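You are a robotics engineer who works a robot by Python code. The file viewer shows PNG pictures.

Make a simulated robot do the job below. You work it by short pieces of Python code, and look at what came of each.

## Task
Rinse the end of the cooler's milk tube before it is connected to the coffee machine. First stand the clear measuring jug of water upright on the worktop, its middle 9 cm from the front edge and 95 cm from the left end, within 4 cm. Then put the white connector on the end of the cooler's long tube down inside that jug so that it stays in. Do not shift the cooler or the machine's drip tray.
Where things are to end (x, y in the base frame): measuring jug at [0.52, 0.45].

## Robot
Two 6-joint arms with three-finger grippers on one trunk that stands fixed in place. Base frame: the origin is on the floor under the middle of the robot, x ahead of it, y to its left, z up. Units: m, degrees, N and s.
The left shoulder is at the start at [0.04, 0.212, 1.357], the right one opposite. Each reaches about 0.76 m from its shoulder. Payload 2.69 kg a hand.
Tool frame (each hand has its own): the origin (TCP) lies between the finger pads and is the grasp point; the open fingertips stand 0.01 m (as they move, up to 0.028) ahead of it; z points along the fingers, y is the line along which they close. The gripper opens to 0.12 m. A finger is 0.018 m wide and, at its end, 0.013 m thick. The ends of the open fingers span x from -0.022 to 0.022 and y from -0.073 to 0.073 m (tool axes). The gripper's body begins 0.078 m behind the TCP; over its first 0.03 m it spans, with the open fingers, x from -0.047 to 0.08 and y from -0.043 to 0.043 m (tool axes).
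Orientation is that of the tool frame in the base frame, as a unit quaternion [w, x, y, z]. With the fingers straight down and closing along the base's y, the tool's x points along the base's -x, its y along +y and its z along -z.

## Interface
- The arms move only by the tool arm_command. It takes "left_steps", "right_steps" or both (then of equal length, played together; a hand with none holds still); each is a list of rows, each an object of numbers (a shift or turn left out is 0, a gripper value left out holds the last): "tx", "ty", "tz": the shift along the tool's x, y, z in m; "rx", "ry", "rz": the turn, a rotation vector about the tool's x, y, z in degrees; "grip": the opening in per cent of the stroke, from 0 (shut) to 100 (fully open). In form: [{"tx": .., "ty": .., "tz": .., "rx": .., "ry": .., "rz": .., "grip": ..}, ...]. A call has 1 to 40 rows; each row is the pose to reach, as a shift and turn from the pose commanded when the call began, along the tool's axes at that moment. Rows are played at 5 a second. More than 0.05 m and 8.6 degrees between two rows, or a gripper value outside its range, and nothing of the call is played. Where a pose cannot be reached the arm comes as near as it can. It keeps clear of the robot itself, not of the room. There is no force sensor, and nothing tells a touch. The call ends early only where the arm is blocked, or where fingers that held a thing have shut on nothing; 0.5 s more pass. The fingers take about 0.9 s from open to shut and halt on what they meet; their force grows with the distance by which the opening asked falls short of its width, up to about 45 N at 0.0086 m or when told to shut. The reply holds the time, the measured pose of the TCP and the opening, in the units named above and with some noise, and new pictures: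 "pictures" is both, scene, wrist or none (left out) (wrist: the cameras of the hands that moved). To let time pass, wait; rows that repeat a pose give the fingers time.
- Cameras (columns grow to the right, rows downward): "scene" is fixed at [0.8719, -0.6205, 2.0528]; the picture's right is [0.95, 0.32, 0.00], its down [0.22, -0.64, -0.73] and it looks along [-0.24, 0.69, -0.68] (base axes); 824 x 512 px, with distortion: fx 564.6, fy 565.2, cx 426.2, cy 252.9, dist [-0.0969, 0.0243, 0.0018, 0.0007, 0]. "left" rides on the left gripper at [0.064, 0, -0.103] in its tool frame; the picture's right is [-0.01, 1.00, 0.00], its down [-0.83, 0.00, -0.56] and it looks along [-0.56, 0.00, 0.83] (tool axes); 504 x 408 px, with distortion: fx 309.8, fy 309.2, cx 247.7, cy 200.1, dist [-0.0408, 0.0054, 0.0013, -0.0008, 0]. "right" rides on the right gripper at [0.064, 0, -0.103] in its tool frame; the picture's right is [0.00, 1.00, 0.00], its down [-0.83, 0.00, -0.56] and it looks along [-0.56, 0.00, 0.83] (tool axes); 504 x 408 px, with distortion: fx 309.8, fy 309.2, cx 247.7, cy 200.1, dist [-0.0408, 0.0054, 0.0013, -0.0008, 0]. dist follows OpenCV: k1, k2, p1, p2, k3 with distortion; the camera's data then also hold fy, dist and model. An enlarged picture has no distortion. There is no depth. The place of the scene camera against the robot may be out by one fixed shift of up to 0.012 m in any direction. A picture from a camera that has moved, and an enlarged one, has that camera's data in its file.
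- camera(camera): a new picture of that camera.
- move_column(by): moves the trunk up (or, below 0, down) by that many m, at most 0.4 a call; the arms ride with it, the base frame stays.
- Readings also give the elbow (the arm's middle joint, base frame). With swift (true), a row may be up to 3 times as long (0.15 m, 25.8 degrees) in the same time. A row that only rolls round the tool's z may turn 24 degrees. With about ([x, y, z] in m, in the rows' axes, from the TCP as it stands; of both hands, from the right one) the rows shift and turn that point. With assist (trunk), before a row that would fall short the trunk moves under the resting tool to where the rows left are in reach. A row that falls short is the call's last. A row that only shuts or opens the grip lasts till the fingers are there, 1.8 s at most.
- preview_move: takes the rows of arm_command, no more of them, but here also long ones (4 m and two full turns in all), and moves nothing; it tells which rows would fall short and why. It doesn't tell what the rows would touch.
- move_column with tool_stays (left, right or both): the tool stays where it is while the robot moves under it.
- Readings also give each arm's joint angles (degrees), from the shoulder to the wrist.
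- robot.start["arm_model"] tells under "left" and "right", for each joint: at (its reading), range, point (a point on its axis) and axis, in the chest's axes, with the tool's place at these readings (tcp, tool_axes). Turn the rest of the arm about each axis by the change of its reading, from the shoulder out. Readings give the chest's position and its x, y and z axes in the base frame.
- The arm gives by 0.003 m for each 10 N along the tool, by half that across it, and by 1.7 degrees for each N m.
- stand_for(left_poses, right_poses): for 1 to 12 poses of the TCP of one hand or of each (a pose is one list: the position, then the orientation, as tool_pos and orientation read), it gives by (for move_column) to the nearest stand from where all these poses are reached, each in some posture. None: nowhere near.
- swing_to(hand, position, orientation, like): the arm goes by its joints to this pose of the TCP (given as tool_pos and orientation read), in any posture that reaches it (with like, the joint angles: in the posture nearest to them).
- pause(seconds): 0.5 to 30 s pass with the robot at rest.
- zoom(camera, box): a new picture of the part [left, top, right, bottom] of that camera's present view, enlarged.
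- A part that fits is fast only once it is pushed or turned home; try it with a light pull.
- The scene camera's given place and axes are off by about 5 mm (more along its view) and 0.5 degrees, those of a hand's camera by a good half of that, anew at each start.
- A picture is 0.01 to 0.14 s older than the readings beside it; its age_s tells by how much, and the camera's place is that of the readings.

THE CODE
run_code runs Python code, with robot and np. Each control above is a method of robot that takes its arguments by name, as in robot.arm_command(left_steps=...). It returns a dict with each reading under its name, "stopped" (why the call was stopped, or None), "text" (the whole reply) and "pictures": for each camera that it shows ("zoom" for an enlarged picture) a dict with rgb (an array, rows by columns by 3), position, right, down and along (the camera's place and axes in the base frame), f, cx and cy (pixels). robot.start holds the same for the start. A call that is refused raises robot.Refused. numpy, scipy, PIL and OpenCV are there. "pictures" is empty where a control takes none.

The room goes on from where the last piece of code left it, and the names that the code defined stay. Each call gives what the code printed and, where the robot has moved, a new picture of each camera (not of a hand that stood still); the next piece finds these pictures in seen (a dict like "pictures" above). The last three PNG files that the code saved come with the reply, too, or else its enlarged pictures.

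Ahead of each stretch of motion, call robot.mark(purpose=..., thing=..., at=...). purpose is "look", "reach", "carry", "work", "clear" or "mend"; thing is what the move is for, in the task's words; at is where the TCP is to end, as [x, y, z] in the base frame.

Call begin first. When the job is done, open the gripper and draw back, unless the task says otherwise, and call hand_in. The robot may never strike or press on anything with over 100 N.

Request:
begin()

```text
The code runs in /workdir/runs/start0.
clock: 0.0
left_tool_pos: [0.2663, 0.3568, 1.2949]
left_orientation: [0.001, -0.002, 1.0, 0.0]
left_opening: 0.1198
left_joint angles: [8.0, 130.9, 0.0, 121.7, 129.8, -77.0, 24.2]
left_elbow: [0.0386, 0.4336, 1.5512]
right_tool_pos: [0.5527, -0.2116, 1.1376]
right_orientation: [0.001, 0.0, 1.0, 0.001]
right_opening: 0.1201
right_joint angles: [69.5, 0.1, 0.0, 45.8, 0.1, -115.2, 0.0]
right_elbow: [0.325, -0.2127, 1.2767]
trunk travel left (down, up): [-0.484, 0.013]
chest position: [0.0005, -0.0006, 1.3568]
chest axes: [[1.0, 0.0, -0.0002], [0.0, 1.0, -0.0001], [0.0002, 0.0001, 1.0]]
at 0 s; pictures: scene, right, left
```

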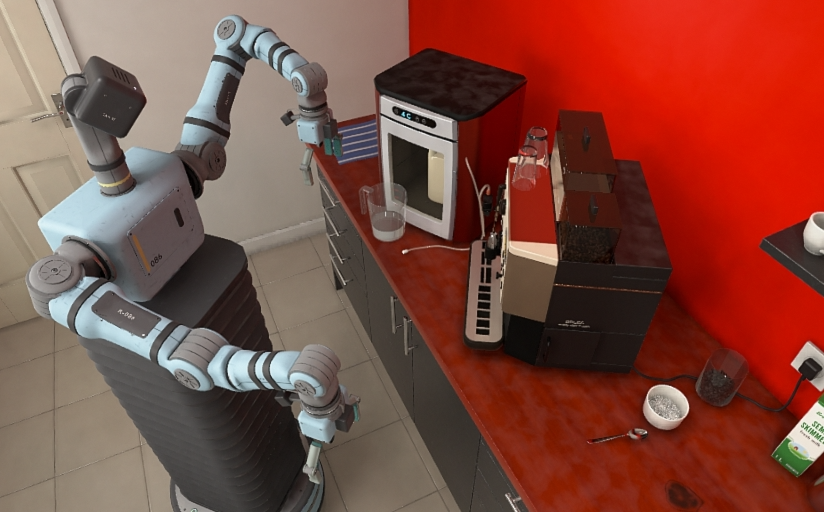

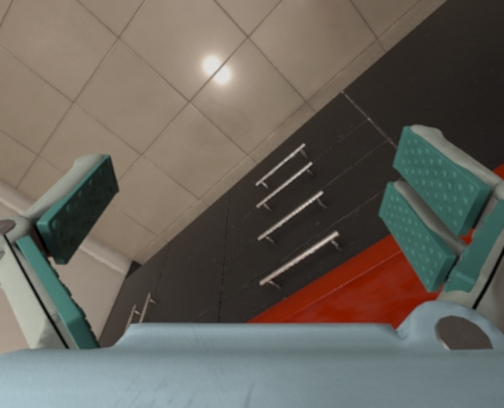

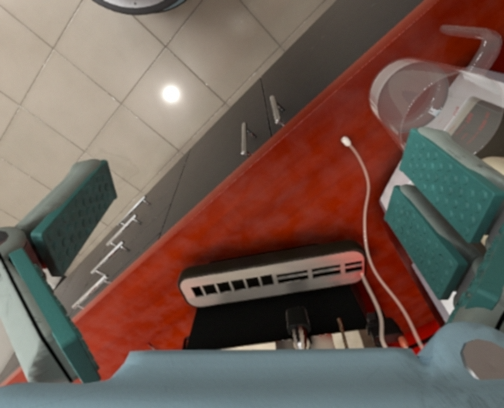

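```python
import numpy as np, cv2
from PIL import Image
print(robot.start.keys())
for k,v in robot.start.items():
    if k not in('pictures','text'): print(k,v)
for c,p in robot.start['pictures'].items():
    print(c,{k:(v if k!='rgb' else v.shape) for k,v in p.items()})
z1=robot.zoom(camera='scene',box=[340,140,540,290])
z2=robot.zoom(camera='scene',box=[350,170,440,260])
z3=robot.zoom(camera='left',box=[320,0,504,180])
```

```text
dict_keys(['stopped', 'text', 'clock', 'left_tool_pos', 'left_orientation', 'left_opening', 'left_joint angles', 'left_elbow', 'right_tool_pos', 'right_orientation', 'right_opening', 'right_joint angles', 'right_elbow', 'trunk travel left (down, up)', 'chest position', 'chest axes', 'pictures', 'arm_model'])
stopped None
clock 0.0
left_tool_pos [0.2663, 0.3568, 1.2949]
left_orientation [0.001, -0.002, 1.0, 0.0]
left_opening 0.1198
left_joint angles [8.0, 130.9, 0.0, 121.7, 129.8, -77.0, 24.2]
left_elbow [0.0386, 0.4336, 1.5512]
right_tool_pos [0.5527, -0.2116, 1.1376]
right_orientation [0.001, 0.0, 1.0, 0.001]
right_opening 0.1201
right_joint angles [69.5, 0.1, 0.0, 45.8, 0.1, -115.2, 0.0]
right_elbow [0.325, -0.2127, 1.2767]
trunk travel left (down, up) [-0.484, 0.013]
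chest position [0.0005, -0.0006, 1.3568]
chest axes [[1.0, 0.0, -0.0002], [0.0, 1.0, -0.0001], [0.0002, 0.0001, 1.0]]
arm_model {'left': {'at': [7.99, 130.9, 0.0, 121.75, 129.82, -76.98, 24.24], 'range': [[-66.0, 170.0], [-23.0, 147.0], [0.0, 0.0], [2.0, 144.0], [-164.0, 164.0], [-115.0, 115.0], [-172.0, 172.0]], 'point': [[0.0398, 0.1472, 0.0001], [0.0398, 0.2119, 0.0001], [0.0318, 0.2783, 0.0572], [0.0405, 0.4334, 0.1941], [0.1209, 0.4208, 0.1943], [0.2654, 0.3562, 0.1581], [0.2655, 0.3562, 0.1031]], 'axis': [[0.0, -1.0, -0.0001], [0.9903, 0.0, 0.1391], [0.0, 0.0, 0.0], [0.1051, 0.6548, -0.7485], [-0.89, 0.3977, 0.2229], [-0.4081, -0.9129, -0.0004], [-0.0023, 0.0006, 1.0]], 'slides': [False, False, False, False, False, False, False], 'tcp': [0.2659, 0.3561, -0.0623], 'tool_axes': [[-1.0, -0.0027, -0.0023], [-0.0027, 1.0, -0.0006], [0.0023, -0.0006, -1.0]]}, 'right': {'at': [69.45, 0.05, 0.0, 45.82, 0.12, -115.16, 0.01], 'range': [[-66.0, 170.0], [-23.0, 147.0], [0.0, 0.0], [2.0, 144.0], [-164.0, 164.0], [-115.0, 115.0], [-172.0, 172.0]], 'point': [[0.0398, -0.1476, 0.0001], [0.0398, -0.2123, 0.0001], [0.1221, -0.2123, -0.0308], [0.324, -0.2125, -0.0768], [0.4049, -0.2126, -0.0692], [0.5518, -0.2127, 0.0001], [0.5519, -0.2126, -0.0549]], 'axis': [[0.0, -1.0, -0.0001], [-0.3509, 0.0001, -0.9364], [0.0, 0.0, 0.0], [-0.0008, -1.0, 0.0002], [0.9042, -0.0007, 0.4271], [0.0, -1.0, -0.0017], [0.0021, 0.0017, -1.0]], 'slides': [False, False, False, False, False, False, False], 'tcp': [0.5523, -0.2123, -0.2203], 'tool_axes': [[-1.0, 0.0001, -0.0021], [0.0001, 1.0, 0.0017], [0.0021, 0.0017, -1.0]]}}
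scene {'position': array([ 0.8719, -0.6205,  2.0528]), 'right': array([0.9467, 0.322 , 0.    ]), 'down': array([ 0.2189, -0.6437, -0.7333]), 'along': array([-0.2361,  0.6943, -0.6799]), 'f': 564.6, 'cx': 426.2, 'cy': 252.9, 'fy': 565.2, 'dist': array([-0.0969,  0.0243,  0.0018,  0.0007,  0.    ]), 'model': 'radial', 'age_s': 0.069, 'rgb': (512, 824, 3)}
right {'position': array([ 0.4879, -0.2112,  1.2399]), 'right': array([-4.3e-03,  1.0e+00,  2.0e-04]), 'down': array([0.83  , 0.0035, 0.5578]), 'along': array([ 0.5578,  0.0025, -0.83  ]), 'f': 309.8, 'cx': 247.7, 'cy': 200.1, 'fy': 309.2, 'dist': array([-0.0408,  0.0054,  0.0013, -0.0008,  0.    ]), 'model': 'radial', 'age_s': 0.023, 'rgb': (408, 504, 3)}
left {'position': array([0.2034, 0.3569, 1.3971]), 'right': array([ 0.0019,  1.    , -0.0013]), 'down': array([ 0.8297, -0.0009,  0.5581]), 'along': array([ 0.5581, -0.0021, -0.8297]), 'f': 309.8, 'cx': 247.7, 'cy': 200.1, 'fy': 309.2, 'dist': array([-0.0408,  0.0054,  0.0013, -0.0008,  0.    ]), 'model': 'radial', 'age_s': 0.035, 'rgb': (408, 504, 3)}
at 0 s; pictures: 002_zoom.png, 003_zoom.png, 004_zoom.png
```

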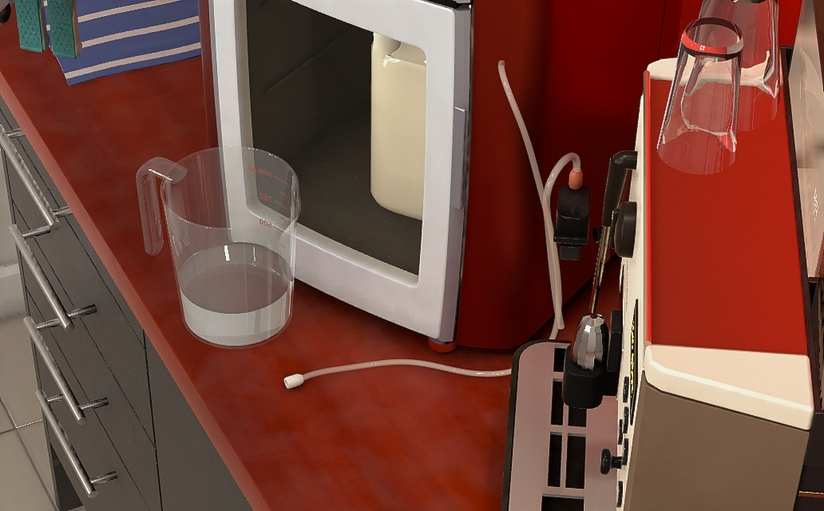

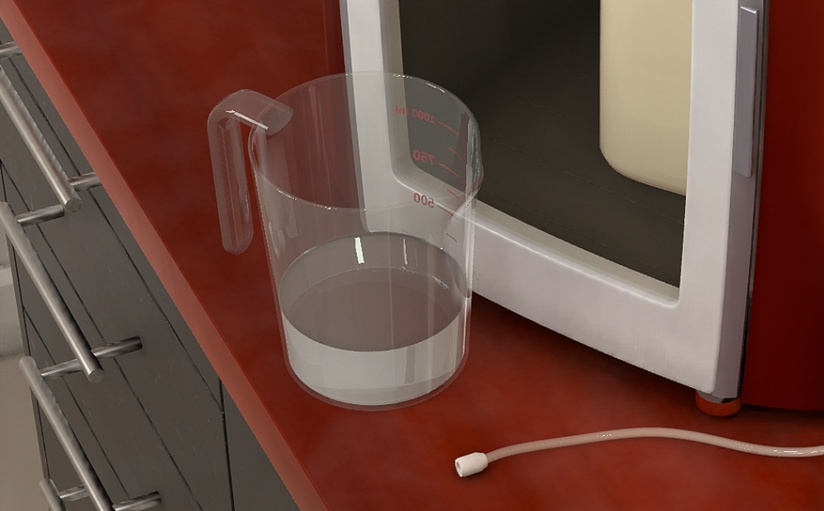

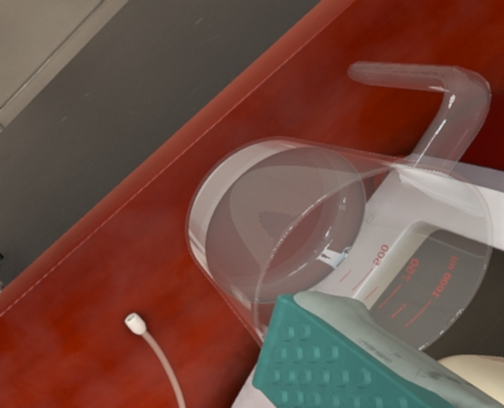

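```python
def info(p): return {k:(v if k!='rgb' else v.shape) for k,v in p.items()}
Z1,Z2,Z3=[z['pictures']['zoom'] for z in (z1,z2,z3)]
for z in (Z1,Z2,Z3): print(info(z))
def ray(p,u,v):
    f=p['f'];fy=p.get('fy',f)
    K=np.array([[f,0,p['cx']],[0,fy,p['cy']],[0,0,1.]])
    d=p.get('dist',None)
    if d is None: x,y=(u-p['cx'])/f,(v-p['cy'])/fy
    else: x,y=cv2.undistortPoints(np.array([[[u,v]]],float),K,np.array(d,float))[0,0]
    r=x*np.array(p['right'])+y*np.array(p['down'])+np.array(p['along'])
    return np.array(p['position'],float),r/np.linalg.norm(r)
def proj(p,P):
    P=np.atleast_2d(np.array(P,float))-p['position']
    c=np.stack([P@p['right'],P@p['down'],P@p['along']],1)
    f=p['f'];fy=p.get('fy',f)
    K=np.array([[f,0,p['cx']],[0,fy,p['cy']],[0,0,1.]])
    d=p.get('dist',None)
    d=np.zeros(5) if d is None else np.array(d,float)
    return cv2.projectPoints(c,np.zeros(3),np.zeros(3),K,d)[0][:,0]
def tri(*obs):
    A=np.zeros((3,3));b=np.zeros(3);R=[]
    for p,u,v in obs:
        o,r=ray(p,u,v);M=np.eye(3)-np.outer(r,r);A+=M;b+=M@o;R.append((o,M))
    X=np.linalg.solve(A,b)
    return X.round(4),[round(float(np.linalg.norm(M@(X-o))),4) for o,M in R]
def onz(p,u,v,z):
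    o,r=ray(p,u,v);return (o+r*(z-o[2])/r[2]).round(4)
S0=robot.start['pictures']['scene'];L0=robot.start['pictures']['left'];R0=robot.start['pictures']['right']
print('connector',tri((Z2,471,464),(Z3,135,323)))
print('handle tip',tri((Z2,237,250),(Z3,351,71)))
print('500',tri((Z2,424,200),(Z3,381,255)))
print('1000',tri((Z2,424,116),(Z3,443,285)))
print('750',tri((Z2,424,158),(Z3,411,270)))
```

```text
{'position': array([ 0.8719, -0.6205,  2.0528]), 'right': array([0.9467, 0.322 , 0.    ]), 'down': array([ 0.2189, -0.6437, -0.7333]), 'along': array([-0.2361,  0.6943, -0.6799]), 'f': 1912.1, 'cx': 364.6, 'cy': 385.2, 'age_s': 0.069, 'rgb': (511, 824, 3)}
{'position': array([ 0.8719, -0.6205,  2.0528]), 'right': array([0.9467, 0.322 , 0.    ]), 'down': array([ 0.2189, -0.6437, -0.7333]), 'along': array([-0.2361,  0.6943, -0.6799]), 'f': 3195.1, 'cx': 589.4, 'cy': 471.0, 'age_s': 0.069, 'rgb': (511, 824, 3)}
{'position': array([0.2034, 0.3569, 1.3971]), 'right': array([ 0.0019,  1.    , -0.0013]), 'down': array([ 0.8297, -0.0009,  0.5581]), 'along': array([ 0.5581, -0.0021, -0.8297]), 'f': 665.2, 'cx': -77.1, 'cy': 451.6, 'age_s': 0.035, 'rgb': (408, 504, 3)}
connector (array([0.4131, 0.5248, 0.9114]), [0.0046, 0.0046])
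handle tip (array([0.2406, 0.6175, 0.9395]), [0.0056, 0.0056])
500 (array([0.3401, 0.6547, 0.9721]), [0.0042, 0.0042])
1000 (array([0.3405, 0.6605, 1.025 ]), [0.0038, 0.0038])
750 (array([0.3405, 0.6576, 0.9991]), [0.0038, 0.0038])
at 0 s; pictures: none, as the robot has not moved
```

```python
def zoom(c,box):
    return robot.zoom(camera=c,box=box)['pictures']['zoom']
print(proj(S0,[[0.52,0.45,0.9]]),proj(L0,[[0.52,0.45,0.9]]))
Z4=zoom('left',[230,100,504,370])
Z5=zoom('scene',[440,145,530,265])
Z6=zoom('scene',[380,220,540,370])
print(proj(Z4,[[0.52,0.45,0.9]]),proj(Z6,[[0.52,0.45,0.9]]))
```

```text
[[430.25340308 280.71541423]] [[297.25394947 192.33432919]]
[[182.16555381 139.9392341 ]] [[310.14135553 206.01053957]]
at 0 s; pictures: 005_zoom.png, 006_zoom.png, 007_zoom.png
```

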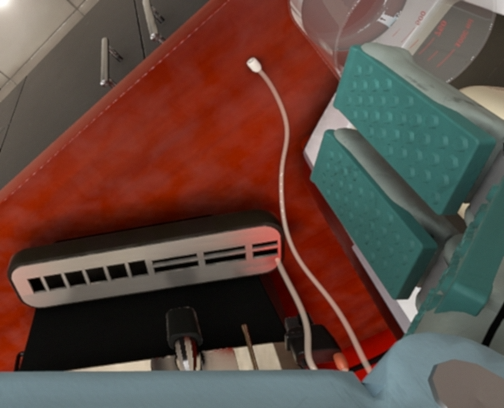

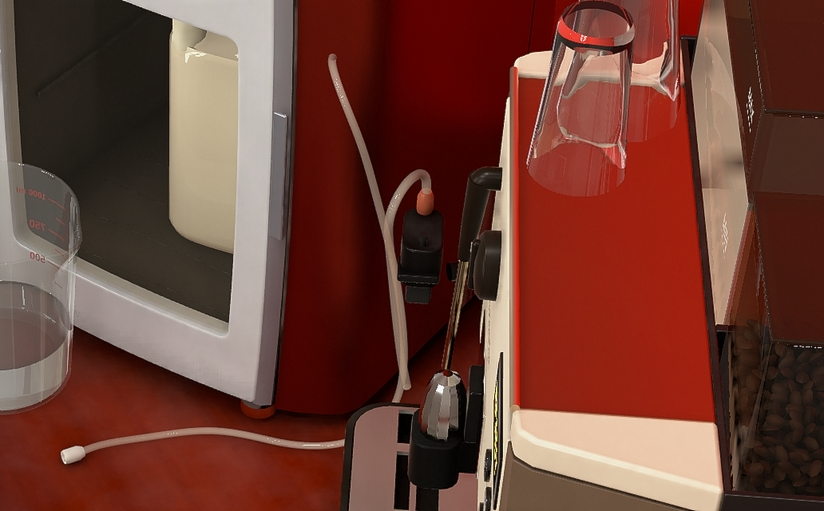

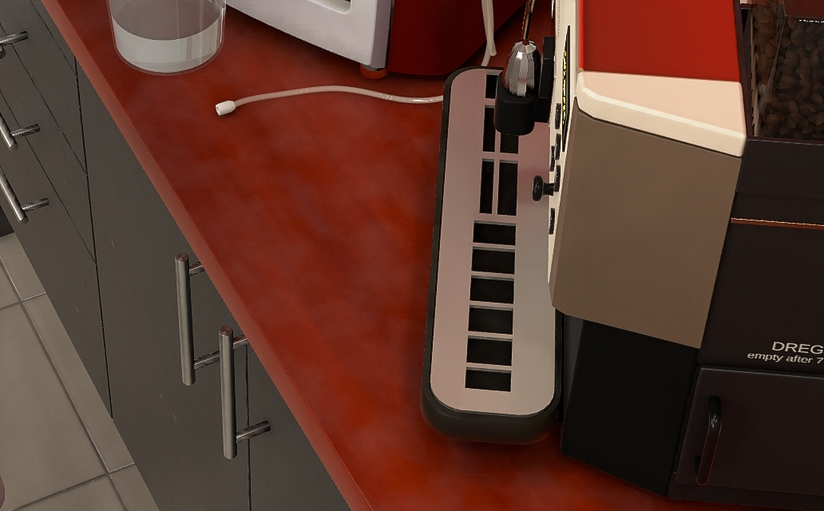

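```python
def ortho(p,z,xr=(0.1,0.9),yr=(0.2,1.0),s=1000):
    xs=np.arange(xr[1],xr[0],-1/s);ys=np.arange(yr[1],yr[0],-1/s)
    X,Y=np.meshgrid(xs,ys,indexing='ij')
    P=np.stack([X.ravel(),Y.ravel(),np.full(X.size,z)],1)
    uv=proj(p,P).astype(np.float32).reshape(X.shape+(2,))
    im=cv2.remap(np.ascontiguousarray(p['rgb']),uv[...,0],uv[...,1],cv2.INTER_LINEAR)
    for x in np.arange(np.ceil(xr[0]*10)/10,xr[1],0.1):
        r=int((xr[1]-x)*s);cv2.line(im,(0,r),(im.shape[1],r),(0,255,255),1);cv2.putText(im,'x%.1f'%x,(2,r-2),0,0.4,(255,255,0))
    for y in np.arange(np.ceil(yr[0]*10)/10,yr[1],0.1):
        c=int((yr[1]-y)*s);cv2.line(im,(c,0),(c,im.shape[0]),(0,255,255),1);cv2.putText(im,'y%.1f'%y,(c+2,12),0,0.4,(255,255,0))
    return im
Z7=zoom('scene',[300,130,560,370])
Image.fromarray(ortho(Z7,0.9)).save('o1.png');Image.fromarray(ortho(L0,0.9)).save('o2.png')
```

```text
at 0 s; pictures: o1.png, o2.png
```

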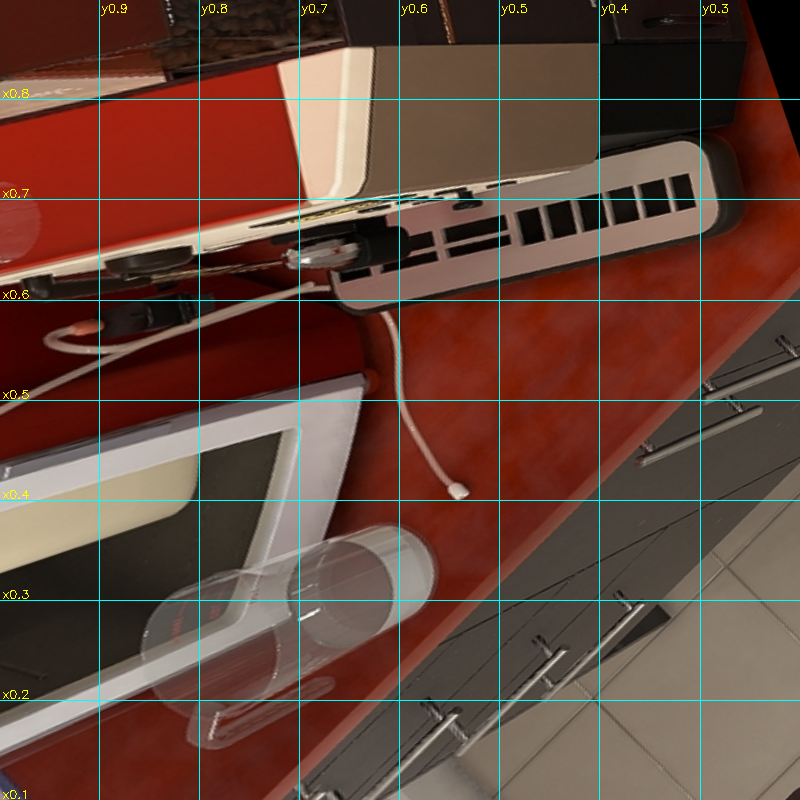

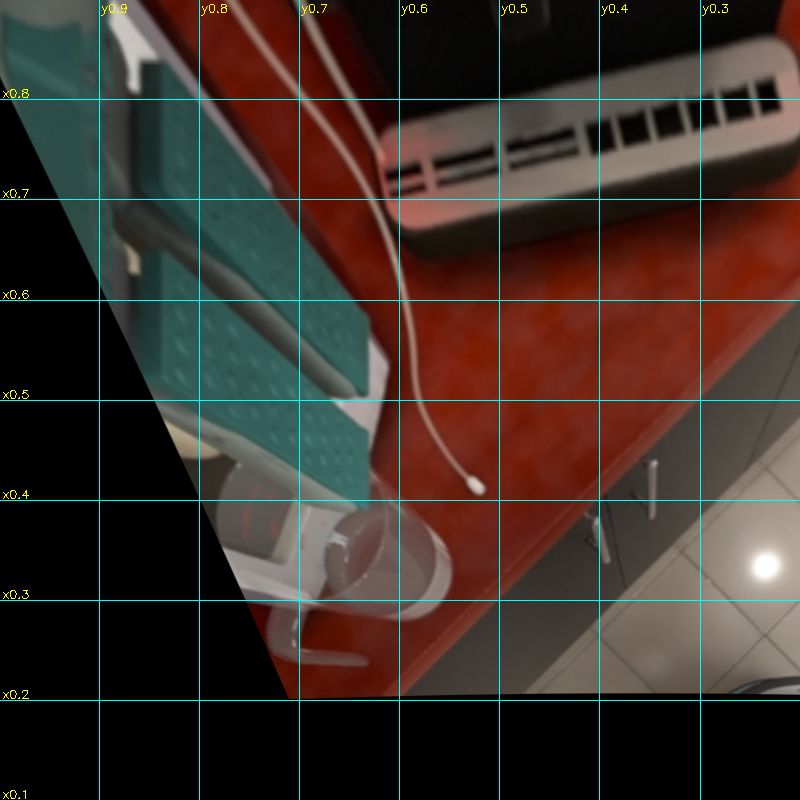

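```python
ZG1=zoom('scene',[270,90,360,195])
ZG2=zoom('scene',[270,380,370,495])
ZH=zoom('left',[424,10,504,90])
for Z,k in((ZG1,'left'),(ZG2,'right')):
    t=np.array(robot.start[k+'_tool_pos'])
    print(k,proj(Z,[t+[0.022,0.06,-0.01],t+[-0.022,0.06,-0.01],t+[0.009,-0.06,-0.01],t+[-0.009,-0.06,-0.01],t+[0,-0.073,-0.01]]))
```

```text
left [[522.29758258 335.06366954]
 [445.21330292 319.87703249]
 [391.11542854 460.55003652]
 [357.91954066 453.51683779]
 [361.8247151  472.06879543]]
right [[567.47085932 187.93088649]
 [473.59270621 158.16132588]
 [411.46629468 439.95064447]
 [370.2636515  425.53448325]
 [375.41071428 463.63793627]]
at 0 s; pictures: 009_zoom.png, 010_zoom.png, 011_zoom.png
```

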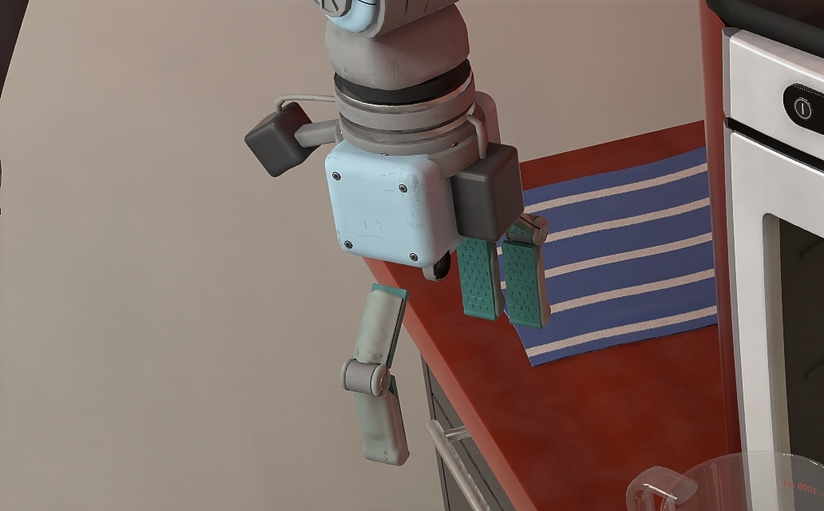

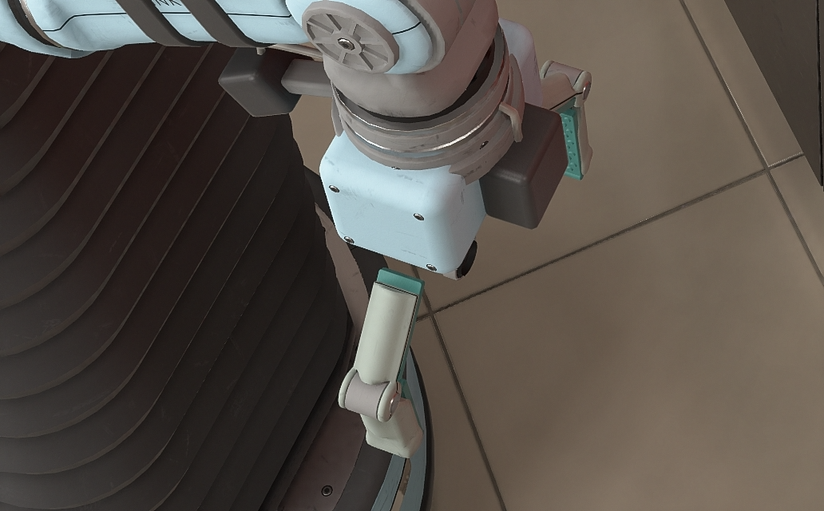

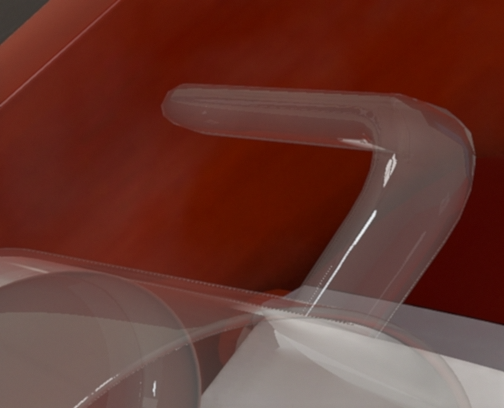

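```python
ZF1=zoom('left',[370,110,504,310])
ZF2=zoom('left',[10,140,150,300])
ZT=zoom('left',[170,220,380,340])
from scipy.spatial.transform import Rotation as Rot
def q2R(q): return Rot.from_quat([q[1],q[2],q[3],q[0]]).as_matrix()
def R2q(R):
    q=Rot.from_matrix(R).as_quat();return [float(q[3]),float(q[0]),float(q[1]),float(q[2])]
t0=np.array(robot.start['left_tool_pos']);Rt0=q2R(robot.start['left_orientation'])
print(proj(ZF1,[t0+Rt0@np.array([x,0.06,0.01]) for x in(0.022,0.004,-0.004,-0.022)]))
print(proj(ZF2,[t0+Rt0@np.array([x,-0.06,0.01]) for x in(0.009,-0.009)]))
print(Rt0.T@(L0['position']-t0),Rt0.T@L0['right'],Rt0.T@L0['down'],Rt0.T@L0['along'])
print(info(ZF1))
```

```text
[[287.27387251  31.57892054]
 [262.52241645 116.47430918]
 [252.74434215 150.0122722 ]
 [233.01406567 217.68544202]]
[[298.95115731  43.7520418 ]
 [327.6014232  138.31331791]]
[ 0.06269457  0.00035119 -0.10232559] [-0.00589736  0.99998441  0.0013078 ] [-0.8308043  -0.00422101 -0.5564395 ] [-0.55642663 -0.00432905  0.83081453]
{'position': array([0.2034, 0.3569, 1.3971]), 'right': array([ 0.0019,  1.    , -0.0013]), 'down': array([ 0.8297, -0.0009,  0.5581]), 'along': array([ 0.5581, -0.0021, -0.8297]), 'f': 611.3, 'cx': -29.9, 'cy': 184.5, 'age_s': 0.035, 'rgb': (408, 504, 3)}
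at 0 s; pictures: 012_zoom.png, 013_zoom.png, 014_zoom.png
```

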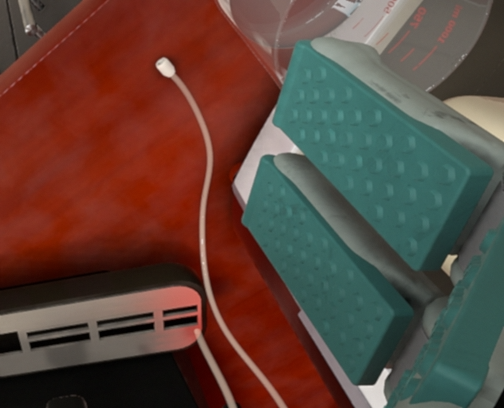

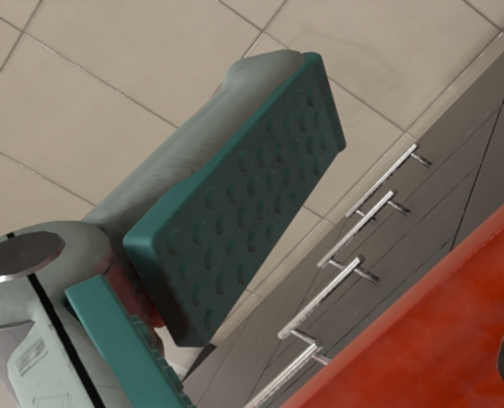

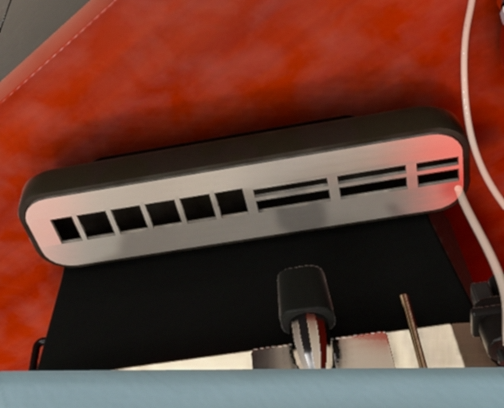

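```python
from scipy.optimize import least_squares
def corr(p,d):
    # d: rotation (deg) and shift (m), both in camera axes
    C=np.stack([p['right'],p['down'],p['along']],1)
    C2=C@Rot.from_rotvec(np.radians(d[:3])).as_matrix()
    q=dict(p);q['right'],q['down'],q['along']=C2.T;q['position']=p['position']+C@d[3:6];return q
def isS(p): return abs(p['position'][2]-2.0528)<1e-3
tr=np.array(robot.start['right_tool_pos']);Rtr=q2R(robot.start['right_orientation'])
tl=L0['position']-Rt0@np.array([0.064,0,-0.103])
known=[(ZF1,tl+Rt0@[0.022,0.06,0.01],(296,41),4),(ZF1,tl+Rt0@[0.004,0.06,0.01],(273,122),4),(ZF1,tl+Rt0@[-0.004,0.06,0.01],(262,156),4),(ZF1,tl+Rt0@[-0.022,0.06,0.01],(242,223),4),
(ZF2,tl+Rt0@[0.009,-0.06,0.01],(321,53),4),(ZF2,tl+Rt0@[-0.009,-0.06,0.01],(346,148),4),
(ZG1,t0+Rt0@[-0.022,0.06,0.01],(540,329),3),(ZG1,t0+Rt0@[0.022,0.06,0.01],(463,314),3),(ZG2,tr+Rtr@[-0.022,0.06,0.01],(581,180),4)]
shared={'conn':[(Z2,471,464),(Z3,135,323)],'htip':[(Z2,237,250),(Z3,352,71)],'500':[(Z2,424,200),(Z3,381,255)],'1000':[(Z2,423,116),(Z3,442,288)],'750':[(Z2,424,158),(Z3,411,270)],
's1':[(Z6,466,388),(ZT,51,220)],'s2':[(Z6,511,391),(ZT,62,243)],'s3':[(Z6,475,221),(ZT,243,189)],'s4':[(Z6,517,223),(ZT,247,212)]}
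def bundle():
    names=list(shared)
    x0=np.concatenate([np.zeros(12)]+[tri(*shared[n])[0] for n in names])
    def res(x):
        dS,dL=x[:6],x[6:12];r=[dS[:3]/0.4,dS[3:]/0.007,dL[:3]/0.25,dL[3:]/0.0025]
        c=lambda p:corr(p,dS if isS(p) else dL)
        for p,P,uv,s in known: r.append((proj(c(p),P)[0]-uv)/s)
        for i,n in enumerate(names):
            X=x[12+3*i:15+3*i]
            for p,u,v in shared[n]:
                s=np.hypot(1.0,p['f']*0.0008/np.linalg.norm(X-p['position']))
                r.append((proj(c(p),X)[0]-(u,v))/s)
        return np.concatenate(r)
    s=least_squares(res,x0,x_scale='jac')
    print('cost',s.cost,'dS',s.x[:6].round(4),'dL',s.x[6:12].round(4))
    for i,n in enumerate(names): print(n,s.x[12+3*i:15+3*i].round(4))
    return s.x[:6],s.x[6:12]
dS,dL=bundle()
def C(p): return corr(p,dS if isS(p) else dL)
```

```text
cost 4.129946781213742 dS [-0.0769 -0.3861 -0.0776  0.0006  0.0011 -0.0006] dL [-0.0779 -0.0505  0.0789 -0.0022 -0.0008 -0.0002]
conn [0.408  0.5171 0.9158]
htip [0.2371 0.6076 0.9455]
500 [0.3355 0.6426 0.9795]
1000 [0.3364 0.6455 1.0347]
750 [0.3358 0.645  1.0066]
s1 [0.6999 0.2371 0.9761]
s2 [0.7306 0.244  0.9763]
s3 [0.6624 0.3995 0.9757]
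s4 [0.6931 0.4057 0.9754]
at 0 s; pictures: none, as the robot has not moved
```

```python
def circ(c,r,n=720):
    a=np.linspace(0,2*np.pi,n);return np.stack([c[0]+r*np.cos(a),c[1]+r*np.sin(a),np.full(n,c[2])],1)
def fitcirc(obs,x0):
    def res(x):
        r=[]
        for p,pts in obs:
            q=C(p)
            for u,v in pts:
                o,d=ray(q,u,v);P=o+d*(x[2]-o[2])/d[2]
                r.append(np.hypot(*(P[:2]-x[:2]))-x[3])
        return np.array(r)
    s=least_squares(res,x0);return s.x.round(4),np.abs(s.fun).max().round(4)
rim=fitcirc([(Z2,[(249,140),(360,72),(420,79),(478,130),(370,209),(310,200),(265,173),(300,83)]),(Z3,[(257,290),(300,215),(350,180),(400,165),(470,190),(494,240),(480,300)])],[0.33,0.6,1.05,0.06])
base=fitcirc([(Z2,[(375,410),(286,362),(469,352),(320,397),(430,397)]),(Z3,[(187,225),(215,165),(270,137),(195,257)])],[0.33,0.6,0.91,0.05])
print(rim,base)
def draw(p,curves,name=None,sc=1):
    im=np.ascontiguousarray(p['rgb']).copy()
    if sc!=1: im=cv2.resize(im,None,fx=sc,fy=sc,interpolation=cv2.INTER_CUBIC)
    for c in curves:
        uv=(proj(C(p),c)+0.5)*sc-0.5
        if len(uv)==1: cv2.circle(im,tuple(int(round(a)) for a in uv[0]),3,(0,255,0),1)
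        else: cv2.polylines(im,[np.round(uv*16).astype(np.int32)],False,(0,255,0),1,cv2.LINE_AA,4)
    if name: Image.fromarray(im).save(name)
    return im
ZJ=zoom('scene',[352,178,392,222])
print(info(ZJ))
draw(Z2,[circ(rim[0][:3],rim[0][3]),circ(base[0][:3],base[0][3])],'a.png')
draw(Z3,[circ(rim[0][:3],rim[0][3]),circ(base[0][:3],base[0][3])],'b.png',2)
draw(ZJ,[],'c.png')
```

```text
(array([0.3267, 0.589 , 1.0578, 0.0589]), np.float64(0.003)) (array([0.3261, 0.591 , 0.9126, 0.0497]), np.float64(0.0011))
{'position': array([ 0.8719, -0.6205,  2.0528]), 'right': array([0.9467, 0.322 , 0.    ]), 'down': array([ 0.2189, -0.6437, -0.7333]), 'along': array([-0.2361,  0.6943, -0.6799]), 'f': 6519.0, 'cx': 1039.9, 'cy': 867.4, 'age_s': 0.069, 'rgb': (511, 824, 3)}
at 0 s; pictures: a.png, b.png, c.png
```

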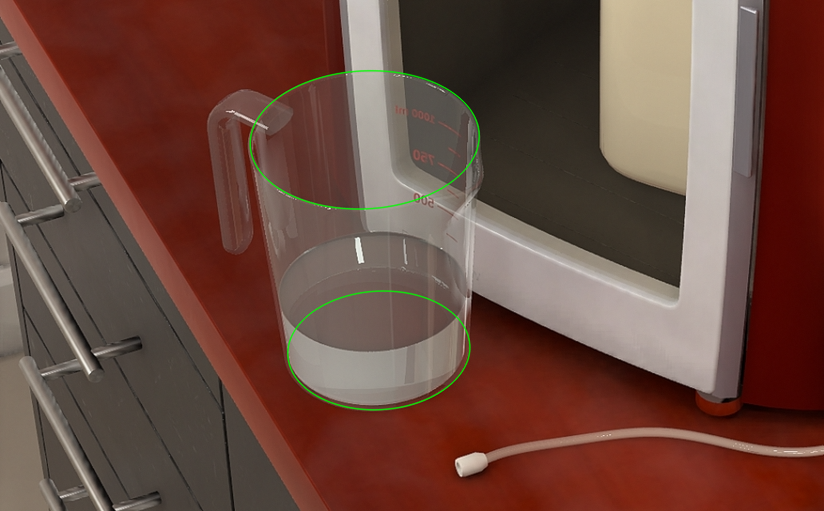

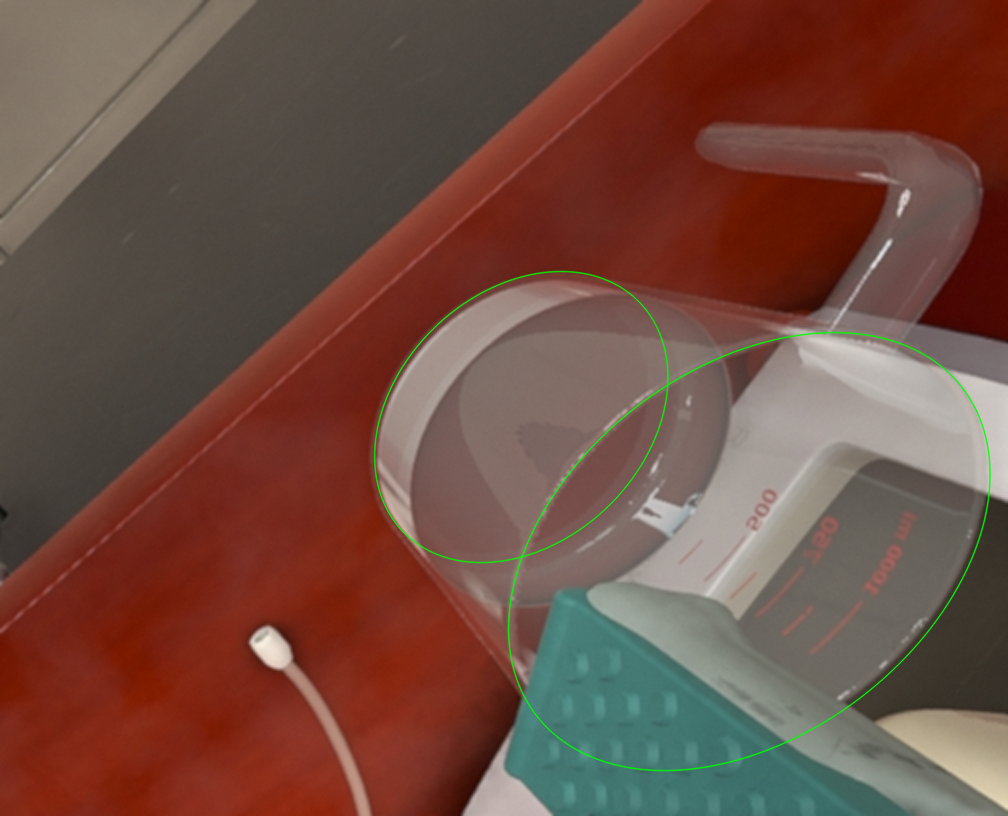

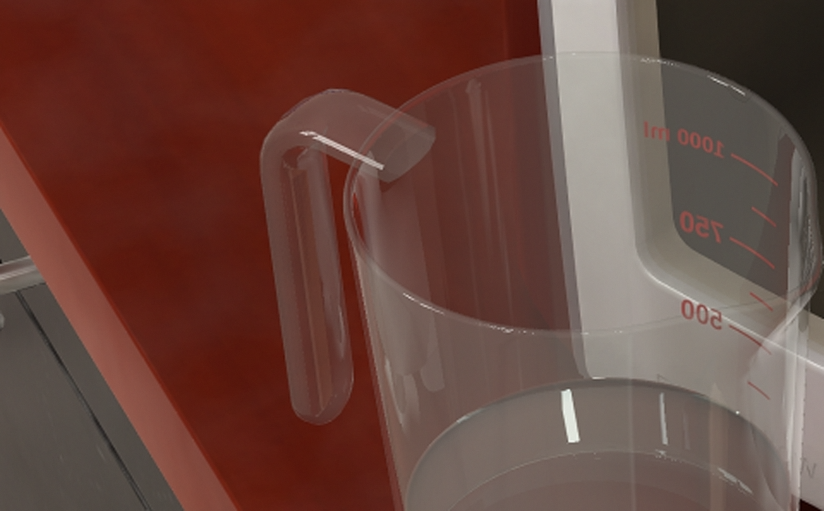

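```python
def T(*obs): return tri(*[(C(p),u,v) for p,u,v in obs])
print('handle tip',T((ZJ,322,412),(ZH,168,106)))
print('handle knee',T((ZJ,305,128),(ZH,418,140)))
print('handle root',T((ZJ,407,152),(ZH,335,342)))
def curve3d(pa,A,pb,B):
    B=np.array(B,float);t=np.linspace(0,len(B)-1,400)
    from scipy.interpolate import CubicSpline
    Bd=CubicSpline(np.arange(len(B)),B)(t)
    a,b=C(pa),C(pb);rb=[ray(b,u,v) for u,v in Bd];out=[]
    for u,v in A:
        o,r=ray(a,u,v)
        ds=[abs((o2-o)@np.cross(r,r2))/np.linalg.norm(np.cross(r,r2)) for o2,r2 in rb]
        i=int(np.argmin(ds));X,e=tri((a,u,v),(b,*Bd[i]));out.append(X);print((u,v),Bd[i].round(),X,e)
    return np.array(out)
tubeA=[(471,464),(490,457),(530,447),(570,441),(610,435),(650,432),(690,436),(730,445),(770,451),(815,452)]
tubeB=[(165,67),(176,79),(190,100),(203,128),(209,160),(206,195),(202,235),(205,275),(215,315),(240,352),(265,383),(282,407)]
tb=curve3d(Z2,tubeA,ZF1,tubeB)
print([onz(C(ZF1),u,v,0.914) for u,v in tubeB])
print('cooler foot',onz(C(Z2),718,408,0.912),'door corner',T((Z2,716,392),(ZF1,233,187)))
for uv in[(375,78),(429,48),(526,76),(460,119)]: print('cooler top',[onz(C(S0),*uv,z) for z in(1.30,1.33)])
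print('edge',[onz(C(Z3),u,v,0.912) for u,v in[(0,316),(150,190),(350,3)]])
```

```text
handle tip (array([0.2377, 0.6063, 0.9476]), [0.0011, 0.0011])
handle knee (array([0.2374, 0.6134, 1.0368]), [0.0012, 0.0012])
handle root (array([0.2747, 0.6006, 1.0497]), [0.0016, 0.0016])
(471, 464) [165.  67.] [0.4083 0.517  0.9162] [0.0, 0.0]
(490, 457) [173.  75.] [0.4159 0.5251 0.9164] [0.0, 0.0]
(530, 447) [186.  94.] [0.433  0.5396 0.9161] [0.0, 0.0]
(570, 441) [196. 111.] [0.4508 0.5522 0.9146] [0.0001, 0.0001]
(610, 435) [204. 131.] [0.4697 0.5626 0.9156] [0.0, 0.0]
(650, 432) [208. 150.] [0.4892 0.5705 0.9166] [0.0001, 0.0001]
(690, 436) [209. 168.] [0.5098 0.5759 0.9152] [0.0, 0.0]
(730, 445) [207. 184.] [0.5307 0.5802 0.9113] [0.0, 0.0]
(770, 451) [205. 203.] [0.5523 0.5821 0.9118] [0.0001, 0.0001]
(815, 452) [202. 226.] [0.5765 0.5829 0.9177] [0.0001, 0.0001]
[array([0.4093, 0.5177, 0.914 ]), array([0.4203, 0.529 , 0.914 ]), array([0.4401, 0.5449, 0.914 ]), array([0.4678, 0.562 , 0.914 ]), array([0.5015, 0.5746, 0.914 ]), array([0.5412, 0.5802, 0.914 ]), array([0.5904, 0.5866, 0.914 ]), array([0.6445, 0.6011, 0.914 ]), array([0.7042, 0.6248, 0.914 ]), array([0.7652, 0.6674, 0.914 ]), array([0.8212, 0.7114, 0.914 ]), array([0.868 , 0.7453, 0.914 ])]
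cooler foot [0.5162 0.6054 0.912 ] door corner (array([0.5182, 0.5936, 0.9339]), [0.0001, 0.0001])
cooler top [array([0.2092, 0.8175, 1.3   ]), array([0.2357, 0.7601, 1.33  ])]
cooler top [array([0.2902, 1.0789, 1.3   ]), array([0.3134, 1.0111, 1.33  ])]
cooler top [array([0.6332, 0.9777, 1.3   ]), array([0.6428, 0.914 , 1.33  ])]
cooler top [array([0.5194, 0.6633, 1.3   ]), array([0.5335, 0.6121, 1.33  ])]
edge [array([0.4034, 0.413 , 0.912 ]), array([0.3109, 0.5115, 0.912 ]), array([0.2036, 0.6121, 0.912 ])]
at 0 s; pictures: none, as the robot has not moved
```

```python
upA=[(398,400),(402,380),(399,330),(391,260),(381,205),(366,160),(350,115),(336,80)]
upB=[(202,235),(205,275),(215,315),(240,352),(265,383),(282,407)]
curve3d(Z5,upA,ZF1,upB)
def onplane(p,u,v,P0,n):
    o,r=ray(C(p),u,v);n=np.array(n,float);return (o+r*((np.array(P0)-o)@n)/(r@n)).round(4)
print('side bottom',[onz(C(Z1),u,v,0.925) for u,v in[(458,343),(510,348),(545,330),(590,280)]])
for z in (1.1,1.13,1.16,1.19,1.22): print('anchor',onz(C(Z5),332,58,z))
print('door bottom',[onz(C(Z2),u,v,0.934) for u,v in[(716,392),(650,372),(580,345),(520,318),(475,295)]])
ZC=zoom('scene',[365,40,535,250])
ZM=zoom('scene',[455,150,515,260])
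```

```text
(398, 400) [210. 301.] [0.6222 0.5817 0.9745] [0.0, 0.0]
(402, 380) [216. 316.] [0.6238 0.5816 0.9929] [0.0, 0.0]
(399, 330) [235. 346.] [0.6184 0.5841 1.0334] [0.0001, 0.0001]
(391, 260) [269. 388.] [0.608  0.5898 1.0855] [0.0, 0.0]
(381, 205) [282. 407.] [0.5961 0.5897 1.1182] [0.0078, 0.0078]
(366, 160) [282. 407.] [0.5811 0.5864 1.1396] [0.0191, 0.0191]
(350, 115) [282. 407.] [0.5658 0.5823 1.1611] [0.0301, 0.0301]
(336, 80) [282. 407.] [0.5533 0.5784 1.1782] [0.0384, 0.0384]
side bottom [array([0.5322, 0.6018, 0.925 ]), array([0.5777, 0.6104, 0.925 ]), array([0.6006, 0.6437, 0.925 ]), array([0.6215, 0.7245, 0.925 ])]
anchor [0.5114 0.7832 1.1   ]
anchor [0.5228 0.739  1.13  ]
anchor [0.5341 0.6947 1.16  ]
anchor [0.5455 0.6505 1.19  ]
anchor [0.5569 0.6062 1.22  ]
door bottom [array([0.5182, 0.5935, 0.934 ]), array([0.4802, 0.5974, 0.934 ]), array([0.4377, 0.6062, 0.934 ]), array([0.3996, 0.6168, 0.934 ]), array([0.3696, 0.6272, 0.934 ])]
at 0 s; pictures: 016_zoom.png, 017_zoom.png
```

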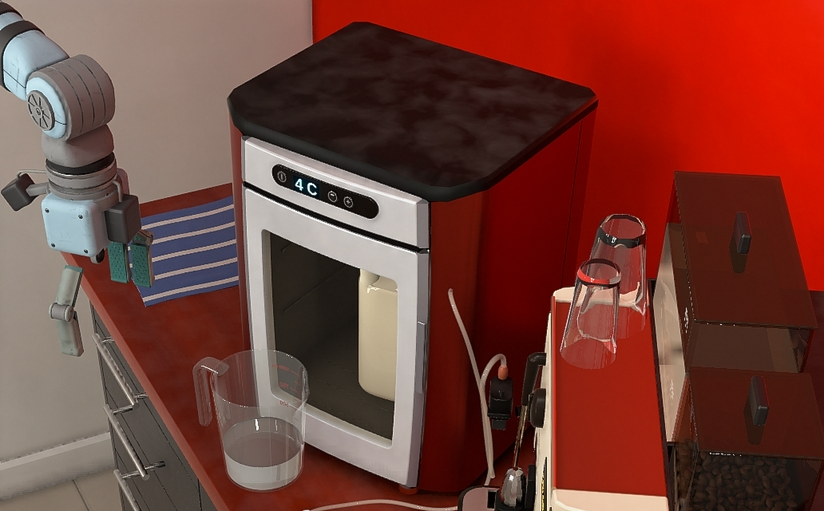

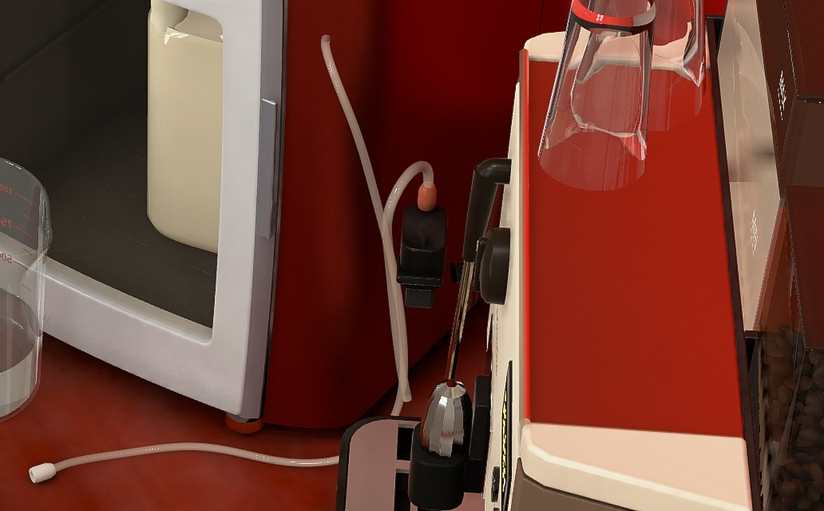

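```python
AM=robot.start['arm_model']['left']
def fk(q,chest=np.array([0.0005,-0.0006,1.3568])):
    R=np.eye(3);t=np.zeros(3);pts=[]
    for i in range(7):
        a=np.array(AM['axis'][i]);p=np.array(AM['point'][i]);pts.append(R@p+t+chest)
        if np.linalg.norm(a)<0.5: continue
        Ri=Rot.from_rotvec(a/np.linalg.norm(a)*np.radians(q[i]-AM['at'][i])).as_matrix()
        t=t+R@(p-Ri@p);R=R@Ri
    return R@np.array(AM['tcp'])+t+chest,R@np.array(AM['tool_axes']).T,np.array(pts)
idx=[0,1,3,4,5,6]
def ik(P,R,q0,dz=0):
    ch=np.array([0.0005,-0.0006,1.3568+dz])
    lo=np.array(AM['range'])[idx,0];hi=np.array(AM['range'])[idx,1]
    def full(x): q=np.zeros(7);q[idx]=x;return q
    def res(x):
        p,r,_=fk(full(x),ch);return np.concatenate([p-P,0.2*Rot.from_matrix(r@R.T).as_rotvec()])
    s=least_squares(res,np.clip(np.array(q0)[idx],lo+0.01,hi-0.01),bounds=(lo,hi))
    return full(s.x),np.linalg.norm(s.fun)
def ori(az,pitch,roll=0):
    # fingers point to azimuth az, pitch degrees under the horizontal; camera on the near/lower side
    a,t=np.radians(az),np.radians(pitch)
    z=np.array([np.cos(a)*np.cos(t),np.sin(a)*np.cos(t),-np.sin(t)]);y=np.array([-np.sin(a),np.cos(a),0])
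    return np.stack([np.cross(y,z),y,z],1)@Rot.from_rotvec([np.radians(roll),0,0]).as_matrix()
for pit in (20,35):
  for dz in(-0.1,-0.2,-0.3):
    q=np.array(AM['at']);print('pitch',pit,'dz',dz)
    for n,P,R in[('pre',[0.17,0.625,1.03],ori(-13,pit)),('grasp',[0.232,0.611,1.0],ori(-13,pit)),('place',[0.43,0.42,1.0],ori(14,pit)),('tube',[0.44,0.545,0.94],ori(37,82)),('above',[0.51,0.44,1.12],ori(45,60)),('in',[0.52,0.45,1.0],ori(45,70))]:
        q,e=ik(np.array(P),R,q,dz);print('  ',n,q.round(),round(e,4),fk(q,np.array([0,0,1.3568+dz]))[2][3].round(2))
```

```text
pitch 20 dz -0.1
   pre [ -15.   73.    0.    2.  164. -106. -113.] 0.0475 [0.04 0.49 1.17]
   grasp [  -4.   68.    0.    2.  161. -101. -115.] 0.0345 [0.06 0.48 1.14]
   place [ -24.   59.    0.  123.  164.   42. -103.] 0.0062 [0.   0.46 1.11]
   tube [-66. 133.   0.  64. 153. -35.  13.] 0.0146 [0.24 0.42 1.31]
   above [-37. 147.   0.  92. 110. -32.  73.] 0.0193 [0.21 0.37 1.44]
   in [-58. 147.   0.  76. 138. -25.  48.] 0.0213 [0.26 0.37 1.36]
pitch 20 dz -0.2
   pre [ 139.  100.    0.    2.   18. -115. -104.] 0.0457 [-0.01  0.5   1.14]
   grasp [ 170.  101.    0.    2.  -11. -112. -106.] 0.0587 [0.   0.5  1.11]
   place [ 170.  110.    0.    2.   -2. -115. -106.] 0.3381 [-0.01  0.49  1.06]
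   tube [ 170.   96.    0.    2.  -32. -106.  -54.] 0.3348 [0.01 0.5  1.13]
   above [  80.   22.    0.   62.  -10. -115.   18.] 0.0396 [0.31 0.32 1.14]
   in [  63.   28.    0.   69.    6. -115.   25.] 0.0051 [0.28 0.35 1.06]
pitch 20 dz -0.3
   pre [  56.   98.    0.    2.  105. -115.  -90.] 0.0515 [0.02 0.5  1.1 ]
   grasp [  15.   92.    0.    2.  145. -114.  -92.] 0.0597 [0.06 0.5  1.07]
   place [  7.  90.   0. 138.  30. -70.  75.] 0.0215 [0.07 0.51 1.06]
   tube [-43. 136.   0.  54. 147. -68.  13.] 0.0 [0.21 0.41 1.19]
   above [-16. 147.   0.  78. 135. -51.  41.] 0.0565 [0.13 0.37 1.29]
   in [-33. 147.   0.  72. 143. -51.  38.] 0.0336 [0.2  0.37 1.25]
pitch 35 dz -0.1
   pre [ -23.   76.    0.    2.  164. -105. -110.] 0.0447 [0.04 0.5  1.18]
   grasp [ -22.   76.    0.   19.  164.  -89. -106.] 0.0502 [0.04 0.5  1.18]
   place [-52. 114.   0. 123. 164.  52. -44.] 0.0117 [0.15 0.48 1.31]
   tube [-66. 133.   0.  64. 153. -35.  13.] 0.0146 [0.24 0.42 1.31]
   above [-37. 147.   0.  92. 110. -32.  73.] 0.0193 [0.21 0.37 1.44]
   in [-58. 147.   0.  76. 138. -25.  48.] 0.0213 [0.26 0.37 1.36]
pitch 35 dz -0.2
   pre [ 115.   94.    0.    2.   29. -115. -101.] 0.053 [0.01 0.5  1.17]
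   grasp [  24.   84.    0.    2.  120. -108.  -99.] 0.0622 [0.08 0.5  1.14]
   place [ -8.  90.   0. 132.  33. -61.  74.] 0.0091 [0.07 0.51 1.15]
   tube [-54. 134.   0.  60. 149. -53.  13.] 0.0 [0.22 0.42 1.25]
   above [-25. 147.   0.  87. 124. -42.  55.] 0.032 [0.17 0.37 1.37]
   in [-44. 147.   0.  76. 139. -39.  45.] 0.0211 [0.23 0.37 1.31]
pitch 35 dz -0.3
   pre [  32.  101.    0.    7.  116. -115.  -86.] 0.0506 [0.03 0.5  1.12]
   grasp [  61.   91.    0.   22.   90. -115.  -75.] 0.0607 [0.05 0.51 1.08]
   place [ 18.  90.   0. 130.  57. -72.  57.] 0.0033 [0.07 0.51 1.07]
   tube [-43. 136.   0.  54. 147. -68.  13.] 0.0 [0.21 0.41 1.19]
   above [-16. 147.   0.  78. 135. -51.  41.] 0.0565 [0.13 0.37 1.29]
   in [-33. 147.   0.  72. 143. -51.  38.] 0.0336 [0.2  0.37 1.25]
at 0 s; pictures: none, as the robot has not moved
```

```python
import time
def allik(P,R,dz,n=24,seed=0):
    rng=np.random.default_rng(seed);rg=np.array(AM['range']);out=[]
    for i in range(n):
        q,e=ik(np.array(P),R,rng.uniform(rg[:,0],rg[:,1]),dz)
        if e<5e-4 and not any(np.abs(q-o).max()<3 for o in out): out.append(q)
    return out
t_=time.time()
for dz in(0,-0.15):
  for n,P,R in[('g20',[0.232,0.611,1.0],ori(-13,20)),('g45',[0.232,0.611,1.0],ori(-13,45)),('g70',[0.232,0.611,1.02],ori(-13,70)),('p45',[0.43,0.42,1.0],ori(14,45)),('tube',[0.44,0.545,0.94],ori(37,82)),('in',[0.52,0.45,1.0],ori(45,70))]:
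    print(dz,n,[(q.round().astype(int).tolist(),fk(q,np.array([0,0,1.3568+dz]))[2][3].round(2).tolist()) for q in allik(P,R,dz,10)],round(time.time()-t_))
```

```text
0 g20 [([-29, 61, 0, 31, 1, 74, 55], [-0.01, 0.47, 1.22])] 0
0 g45 [] 1
0 g70 [] 1
0 p45 [([-7, 45, 0, 109, -158, 57, -147], [0.04, 0.42, 1.15]), ([-7, 45, 0, 109, 22, -57, 33], [0.04, 0.42, 1.15])] 1
0 tube [([46, 38, 0, 29, 25, -74, 5], [0.22, 0.39, 1.21])] 1
0 in [([41, 25, 0, 60, 9, -87, 32], [0.24, 0.34, 1.18])] 2
-0.15 g20 [] 2
-0.15 g45 [] 2
-0.15 g70 [] 2
-0.15 p45 [([0, 74, 0, 125, -138, 69, -128], [0.07, 0.49, 1.13]), ([-24, 106, 0, 125, -145, 45, -93], [0.1, 0.49, 1.27]), ([0, 74, 0, 125, 42, -69, 52], [0.07, 0.49, 1.13])] 3
-0.15 tube [([48, 45, 0, 58, -151, 105, -168], [0.21, 0.42, 1.09]), ([48, 45, 0, 58, 29, -105, 12], [0.21, 0.42, 1.09]), ([-63, 135, 0, 58, -26, 46, -169], [0.24, 0.42, 1.28])] 3
-0.15 in [([55, 28, 0, 72, 8, -111, 28], [0.27, 0.35, 1.08])] 3
at 0 s; pictures: none, as the robot has not moved
```

```python
for dz in(0,-0.08):
 for pit in(25,40,55):
  Rg=ori(77,pit);g=np.array([0.238,0.61,0.995]);Rp=ori(104,pit);pp=np.array([0.434,0.424,0.995])
  for n,P,R in[('pre',g-0.09*Rg[:,2],Rg),('g',g,Rg),('p',pp,Rp),('ret',pp-0.07*Rp[:,2],Rp)]:
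    print(dz,pit,n,[(q.round().astype(int).tolist(),fk(q,np.array([0,0,1.3568+dz]))[2][3].round(2).tolist()) for q in allik(P,R,dz,10)])
```

```text
0 25 pre [([-32, 45, 0, 126, -27, -99, 99], [-0.05, 0.42, 1.17]), ([-32, 45, 0, 126, 153, 99, -81], [-0.05, 0.42, 1.17])]
0 25 g [([-30, 52, 0, 105, -20, -81, 108], [-0.02, 0.44, 1.19]), ([-30, 52, 0, 105, 160, 81, -72], [-0.02, 0.44, 1.19])]
0 25 p [([40, 2, 0, 41, -62, -97, 103], [0.25, 0.22, 1.15]), ([40, 2, 0, 41, 118, 97, -77], [0.25, 0.22, 1.15])]
0 25 ret [([44, -5, 0, 41, -66, -104, 102], [0.26, 0.19, 1.17]), ([44, -5, 0, 41, 114, 104, -78], [0.26, 0.19, 1.17])]
0 40 pre []
0 40 g [([-39, 74, 0, 108, 10, -75, 120], [0.01, 0.49, 1.28])]
0 40 p [([36, 6, 0, 60, -45, -102, 92], [0.23, 0.24, 1.14]), ([36, 6, 0, 60, 135, 102, -88], [0.23, 0.24, 1.14])]
0 40 ret [([40, 0, 0, 64, -53, -110, 88], [0.25, 0.21, 1.15]), ([40, 0, 0, 64, 127, 110, -92], [0.25, 0.21, 1.15])]
0 55 pre []
0 55 g []
0 55 p [([35, 13, 0, 69, -26, -108, 89], [0.23, 0.28, 1.14]), ([35, 13, 0, 69, 154, 108, -91], [0.23, 0.28, 1.14])]
0 55 ret []
-0.08 25 pre [([-42, 80, 0, 141, 2, -115, 128], [0.03, 0.5, 1.22]), ([-54, 100, 0, 141, 14, -112, 152], [0.1, 0.5, 1.28])]
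-0.08 25 g []
-0.08 25 p [([38, 3, 0, 64, -65, -107, 84], [0.24, 0.23, 1.06]), ([38, 3, 0, 64, 115, 107, -96], [0.24, 0.23, 1.06])]
-0.08 25 ret [([43, -6, 0, 62, -73, -111, 83], [0.26, 0.18, 1.08]), ([43, -6, 0, 62, 107, 111, -97], [0.26, 0.18, 1.08])]
-0.08 40 pre []
-0.08 40 g []
-0.08 40 p [([39, 7, 0, 74, -49, -113, 79], [0.24, 0.25, 1.07]), ([39, 7, 0, 74, 131, 113, -101], [0.24, 0.25, 1.07])]
-0.08 40 ret []
-0.08 55 pre []
-0.08 55 g []
-0.08 55 p []
-0.08 55 ret []
at 0 s; pictures: none, as the robot has not moved
```

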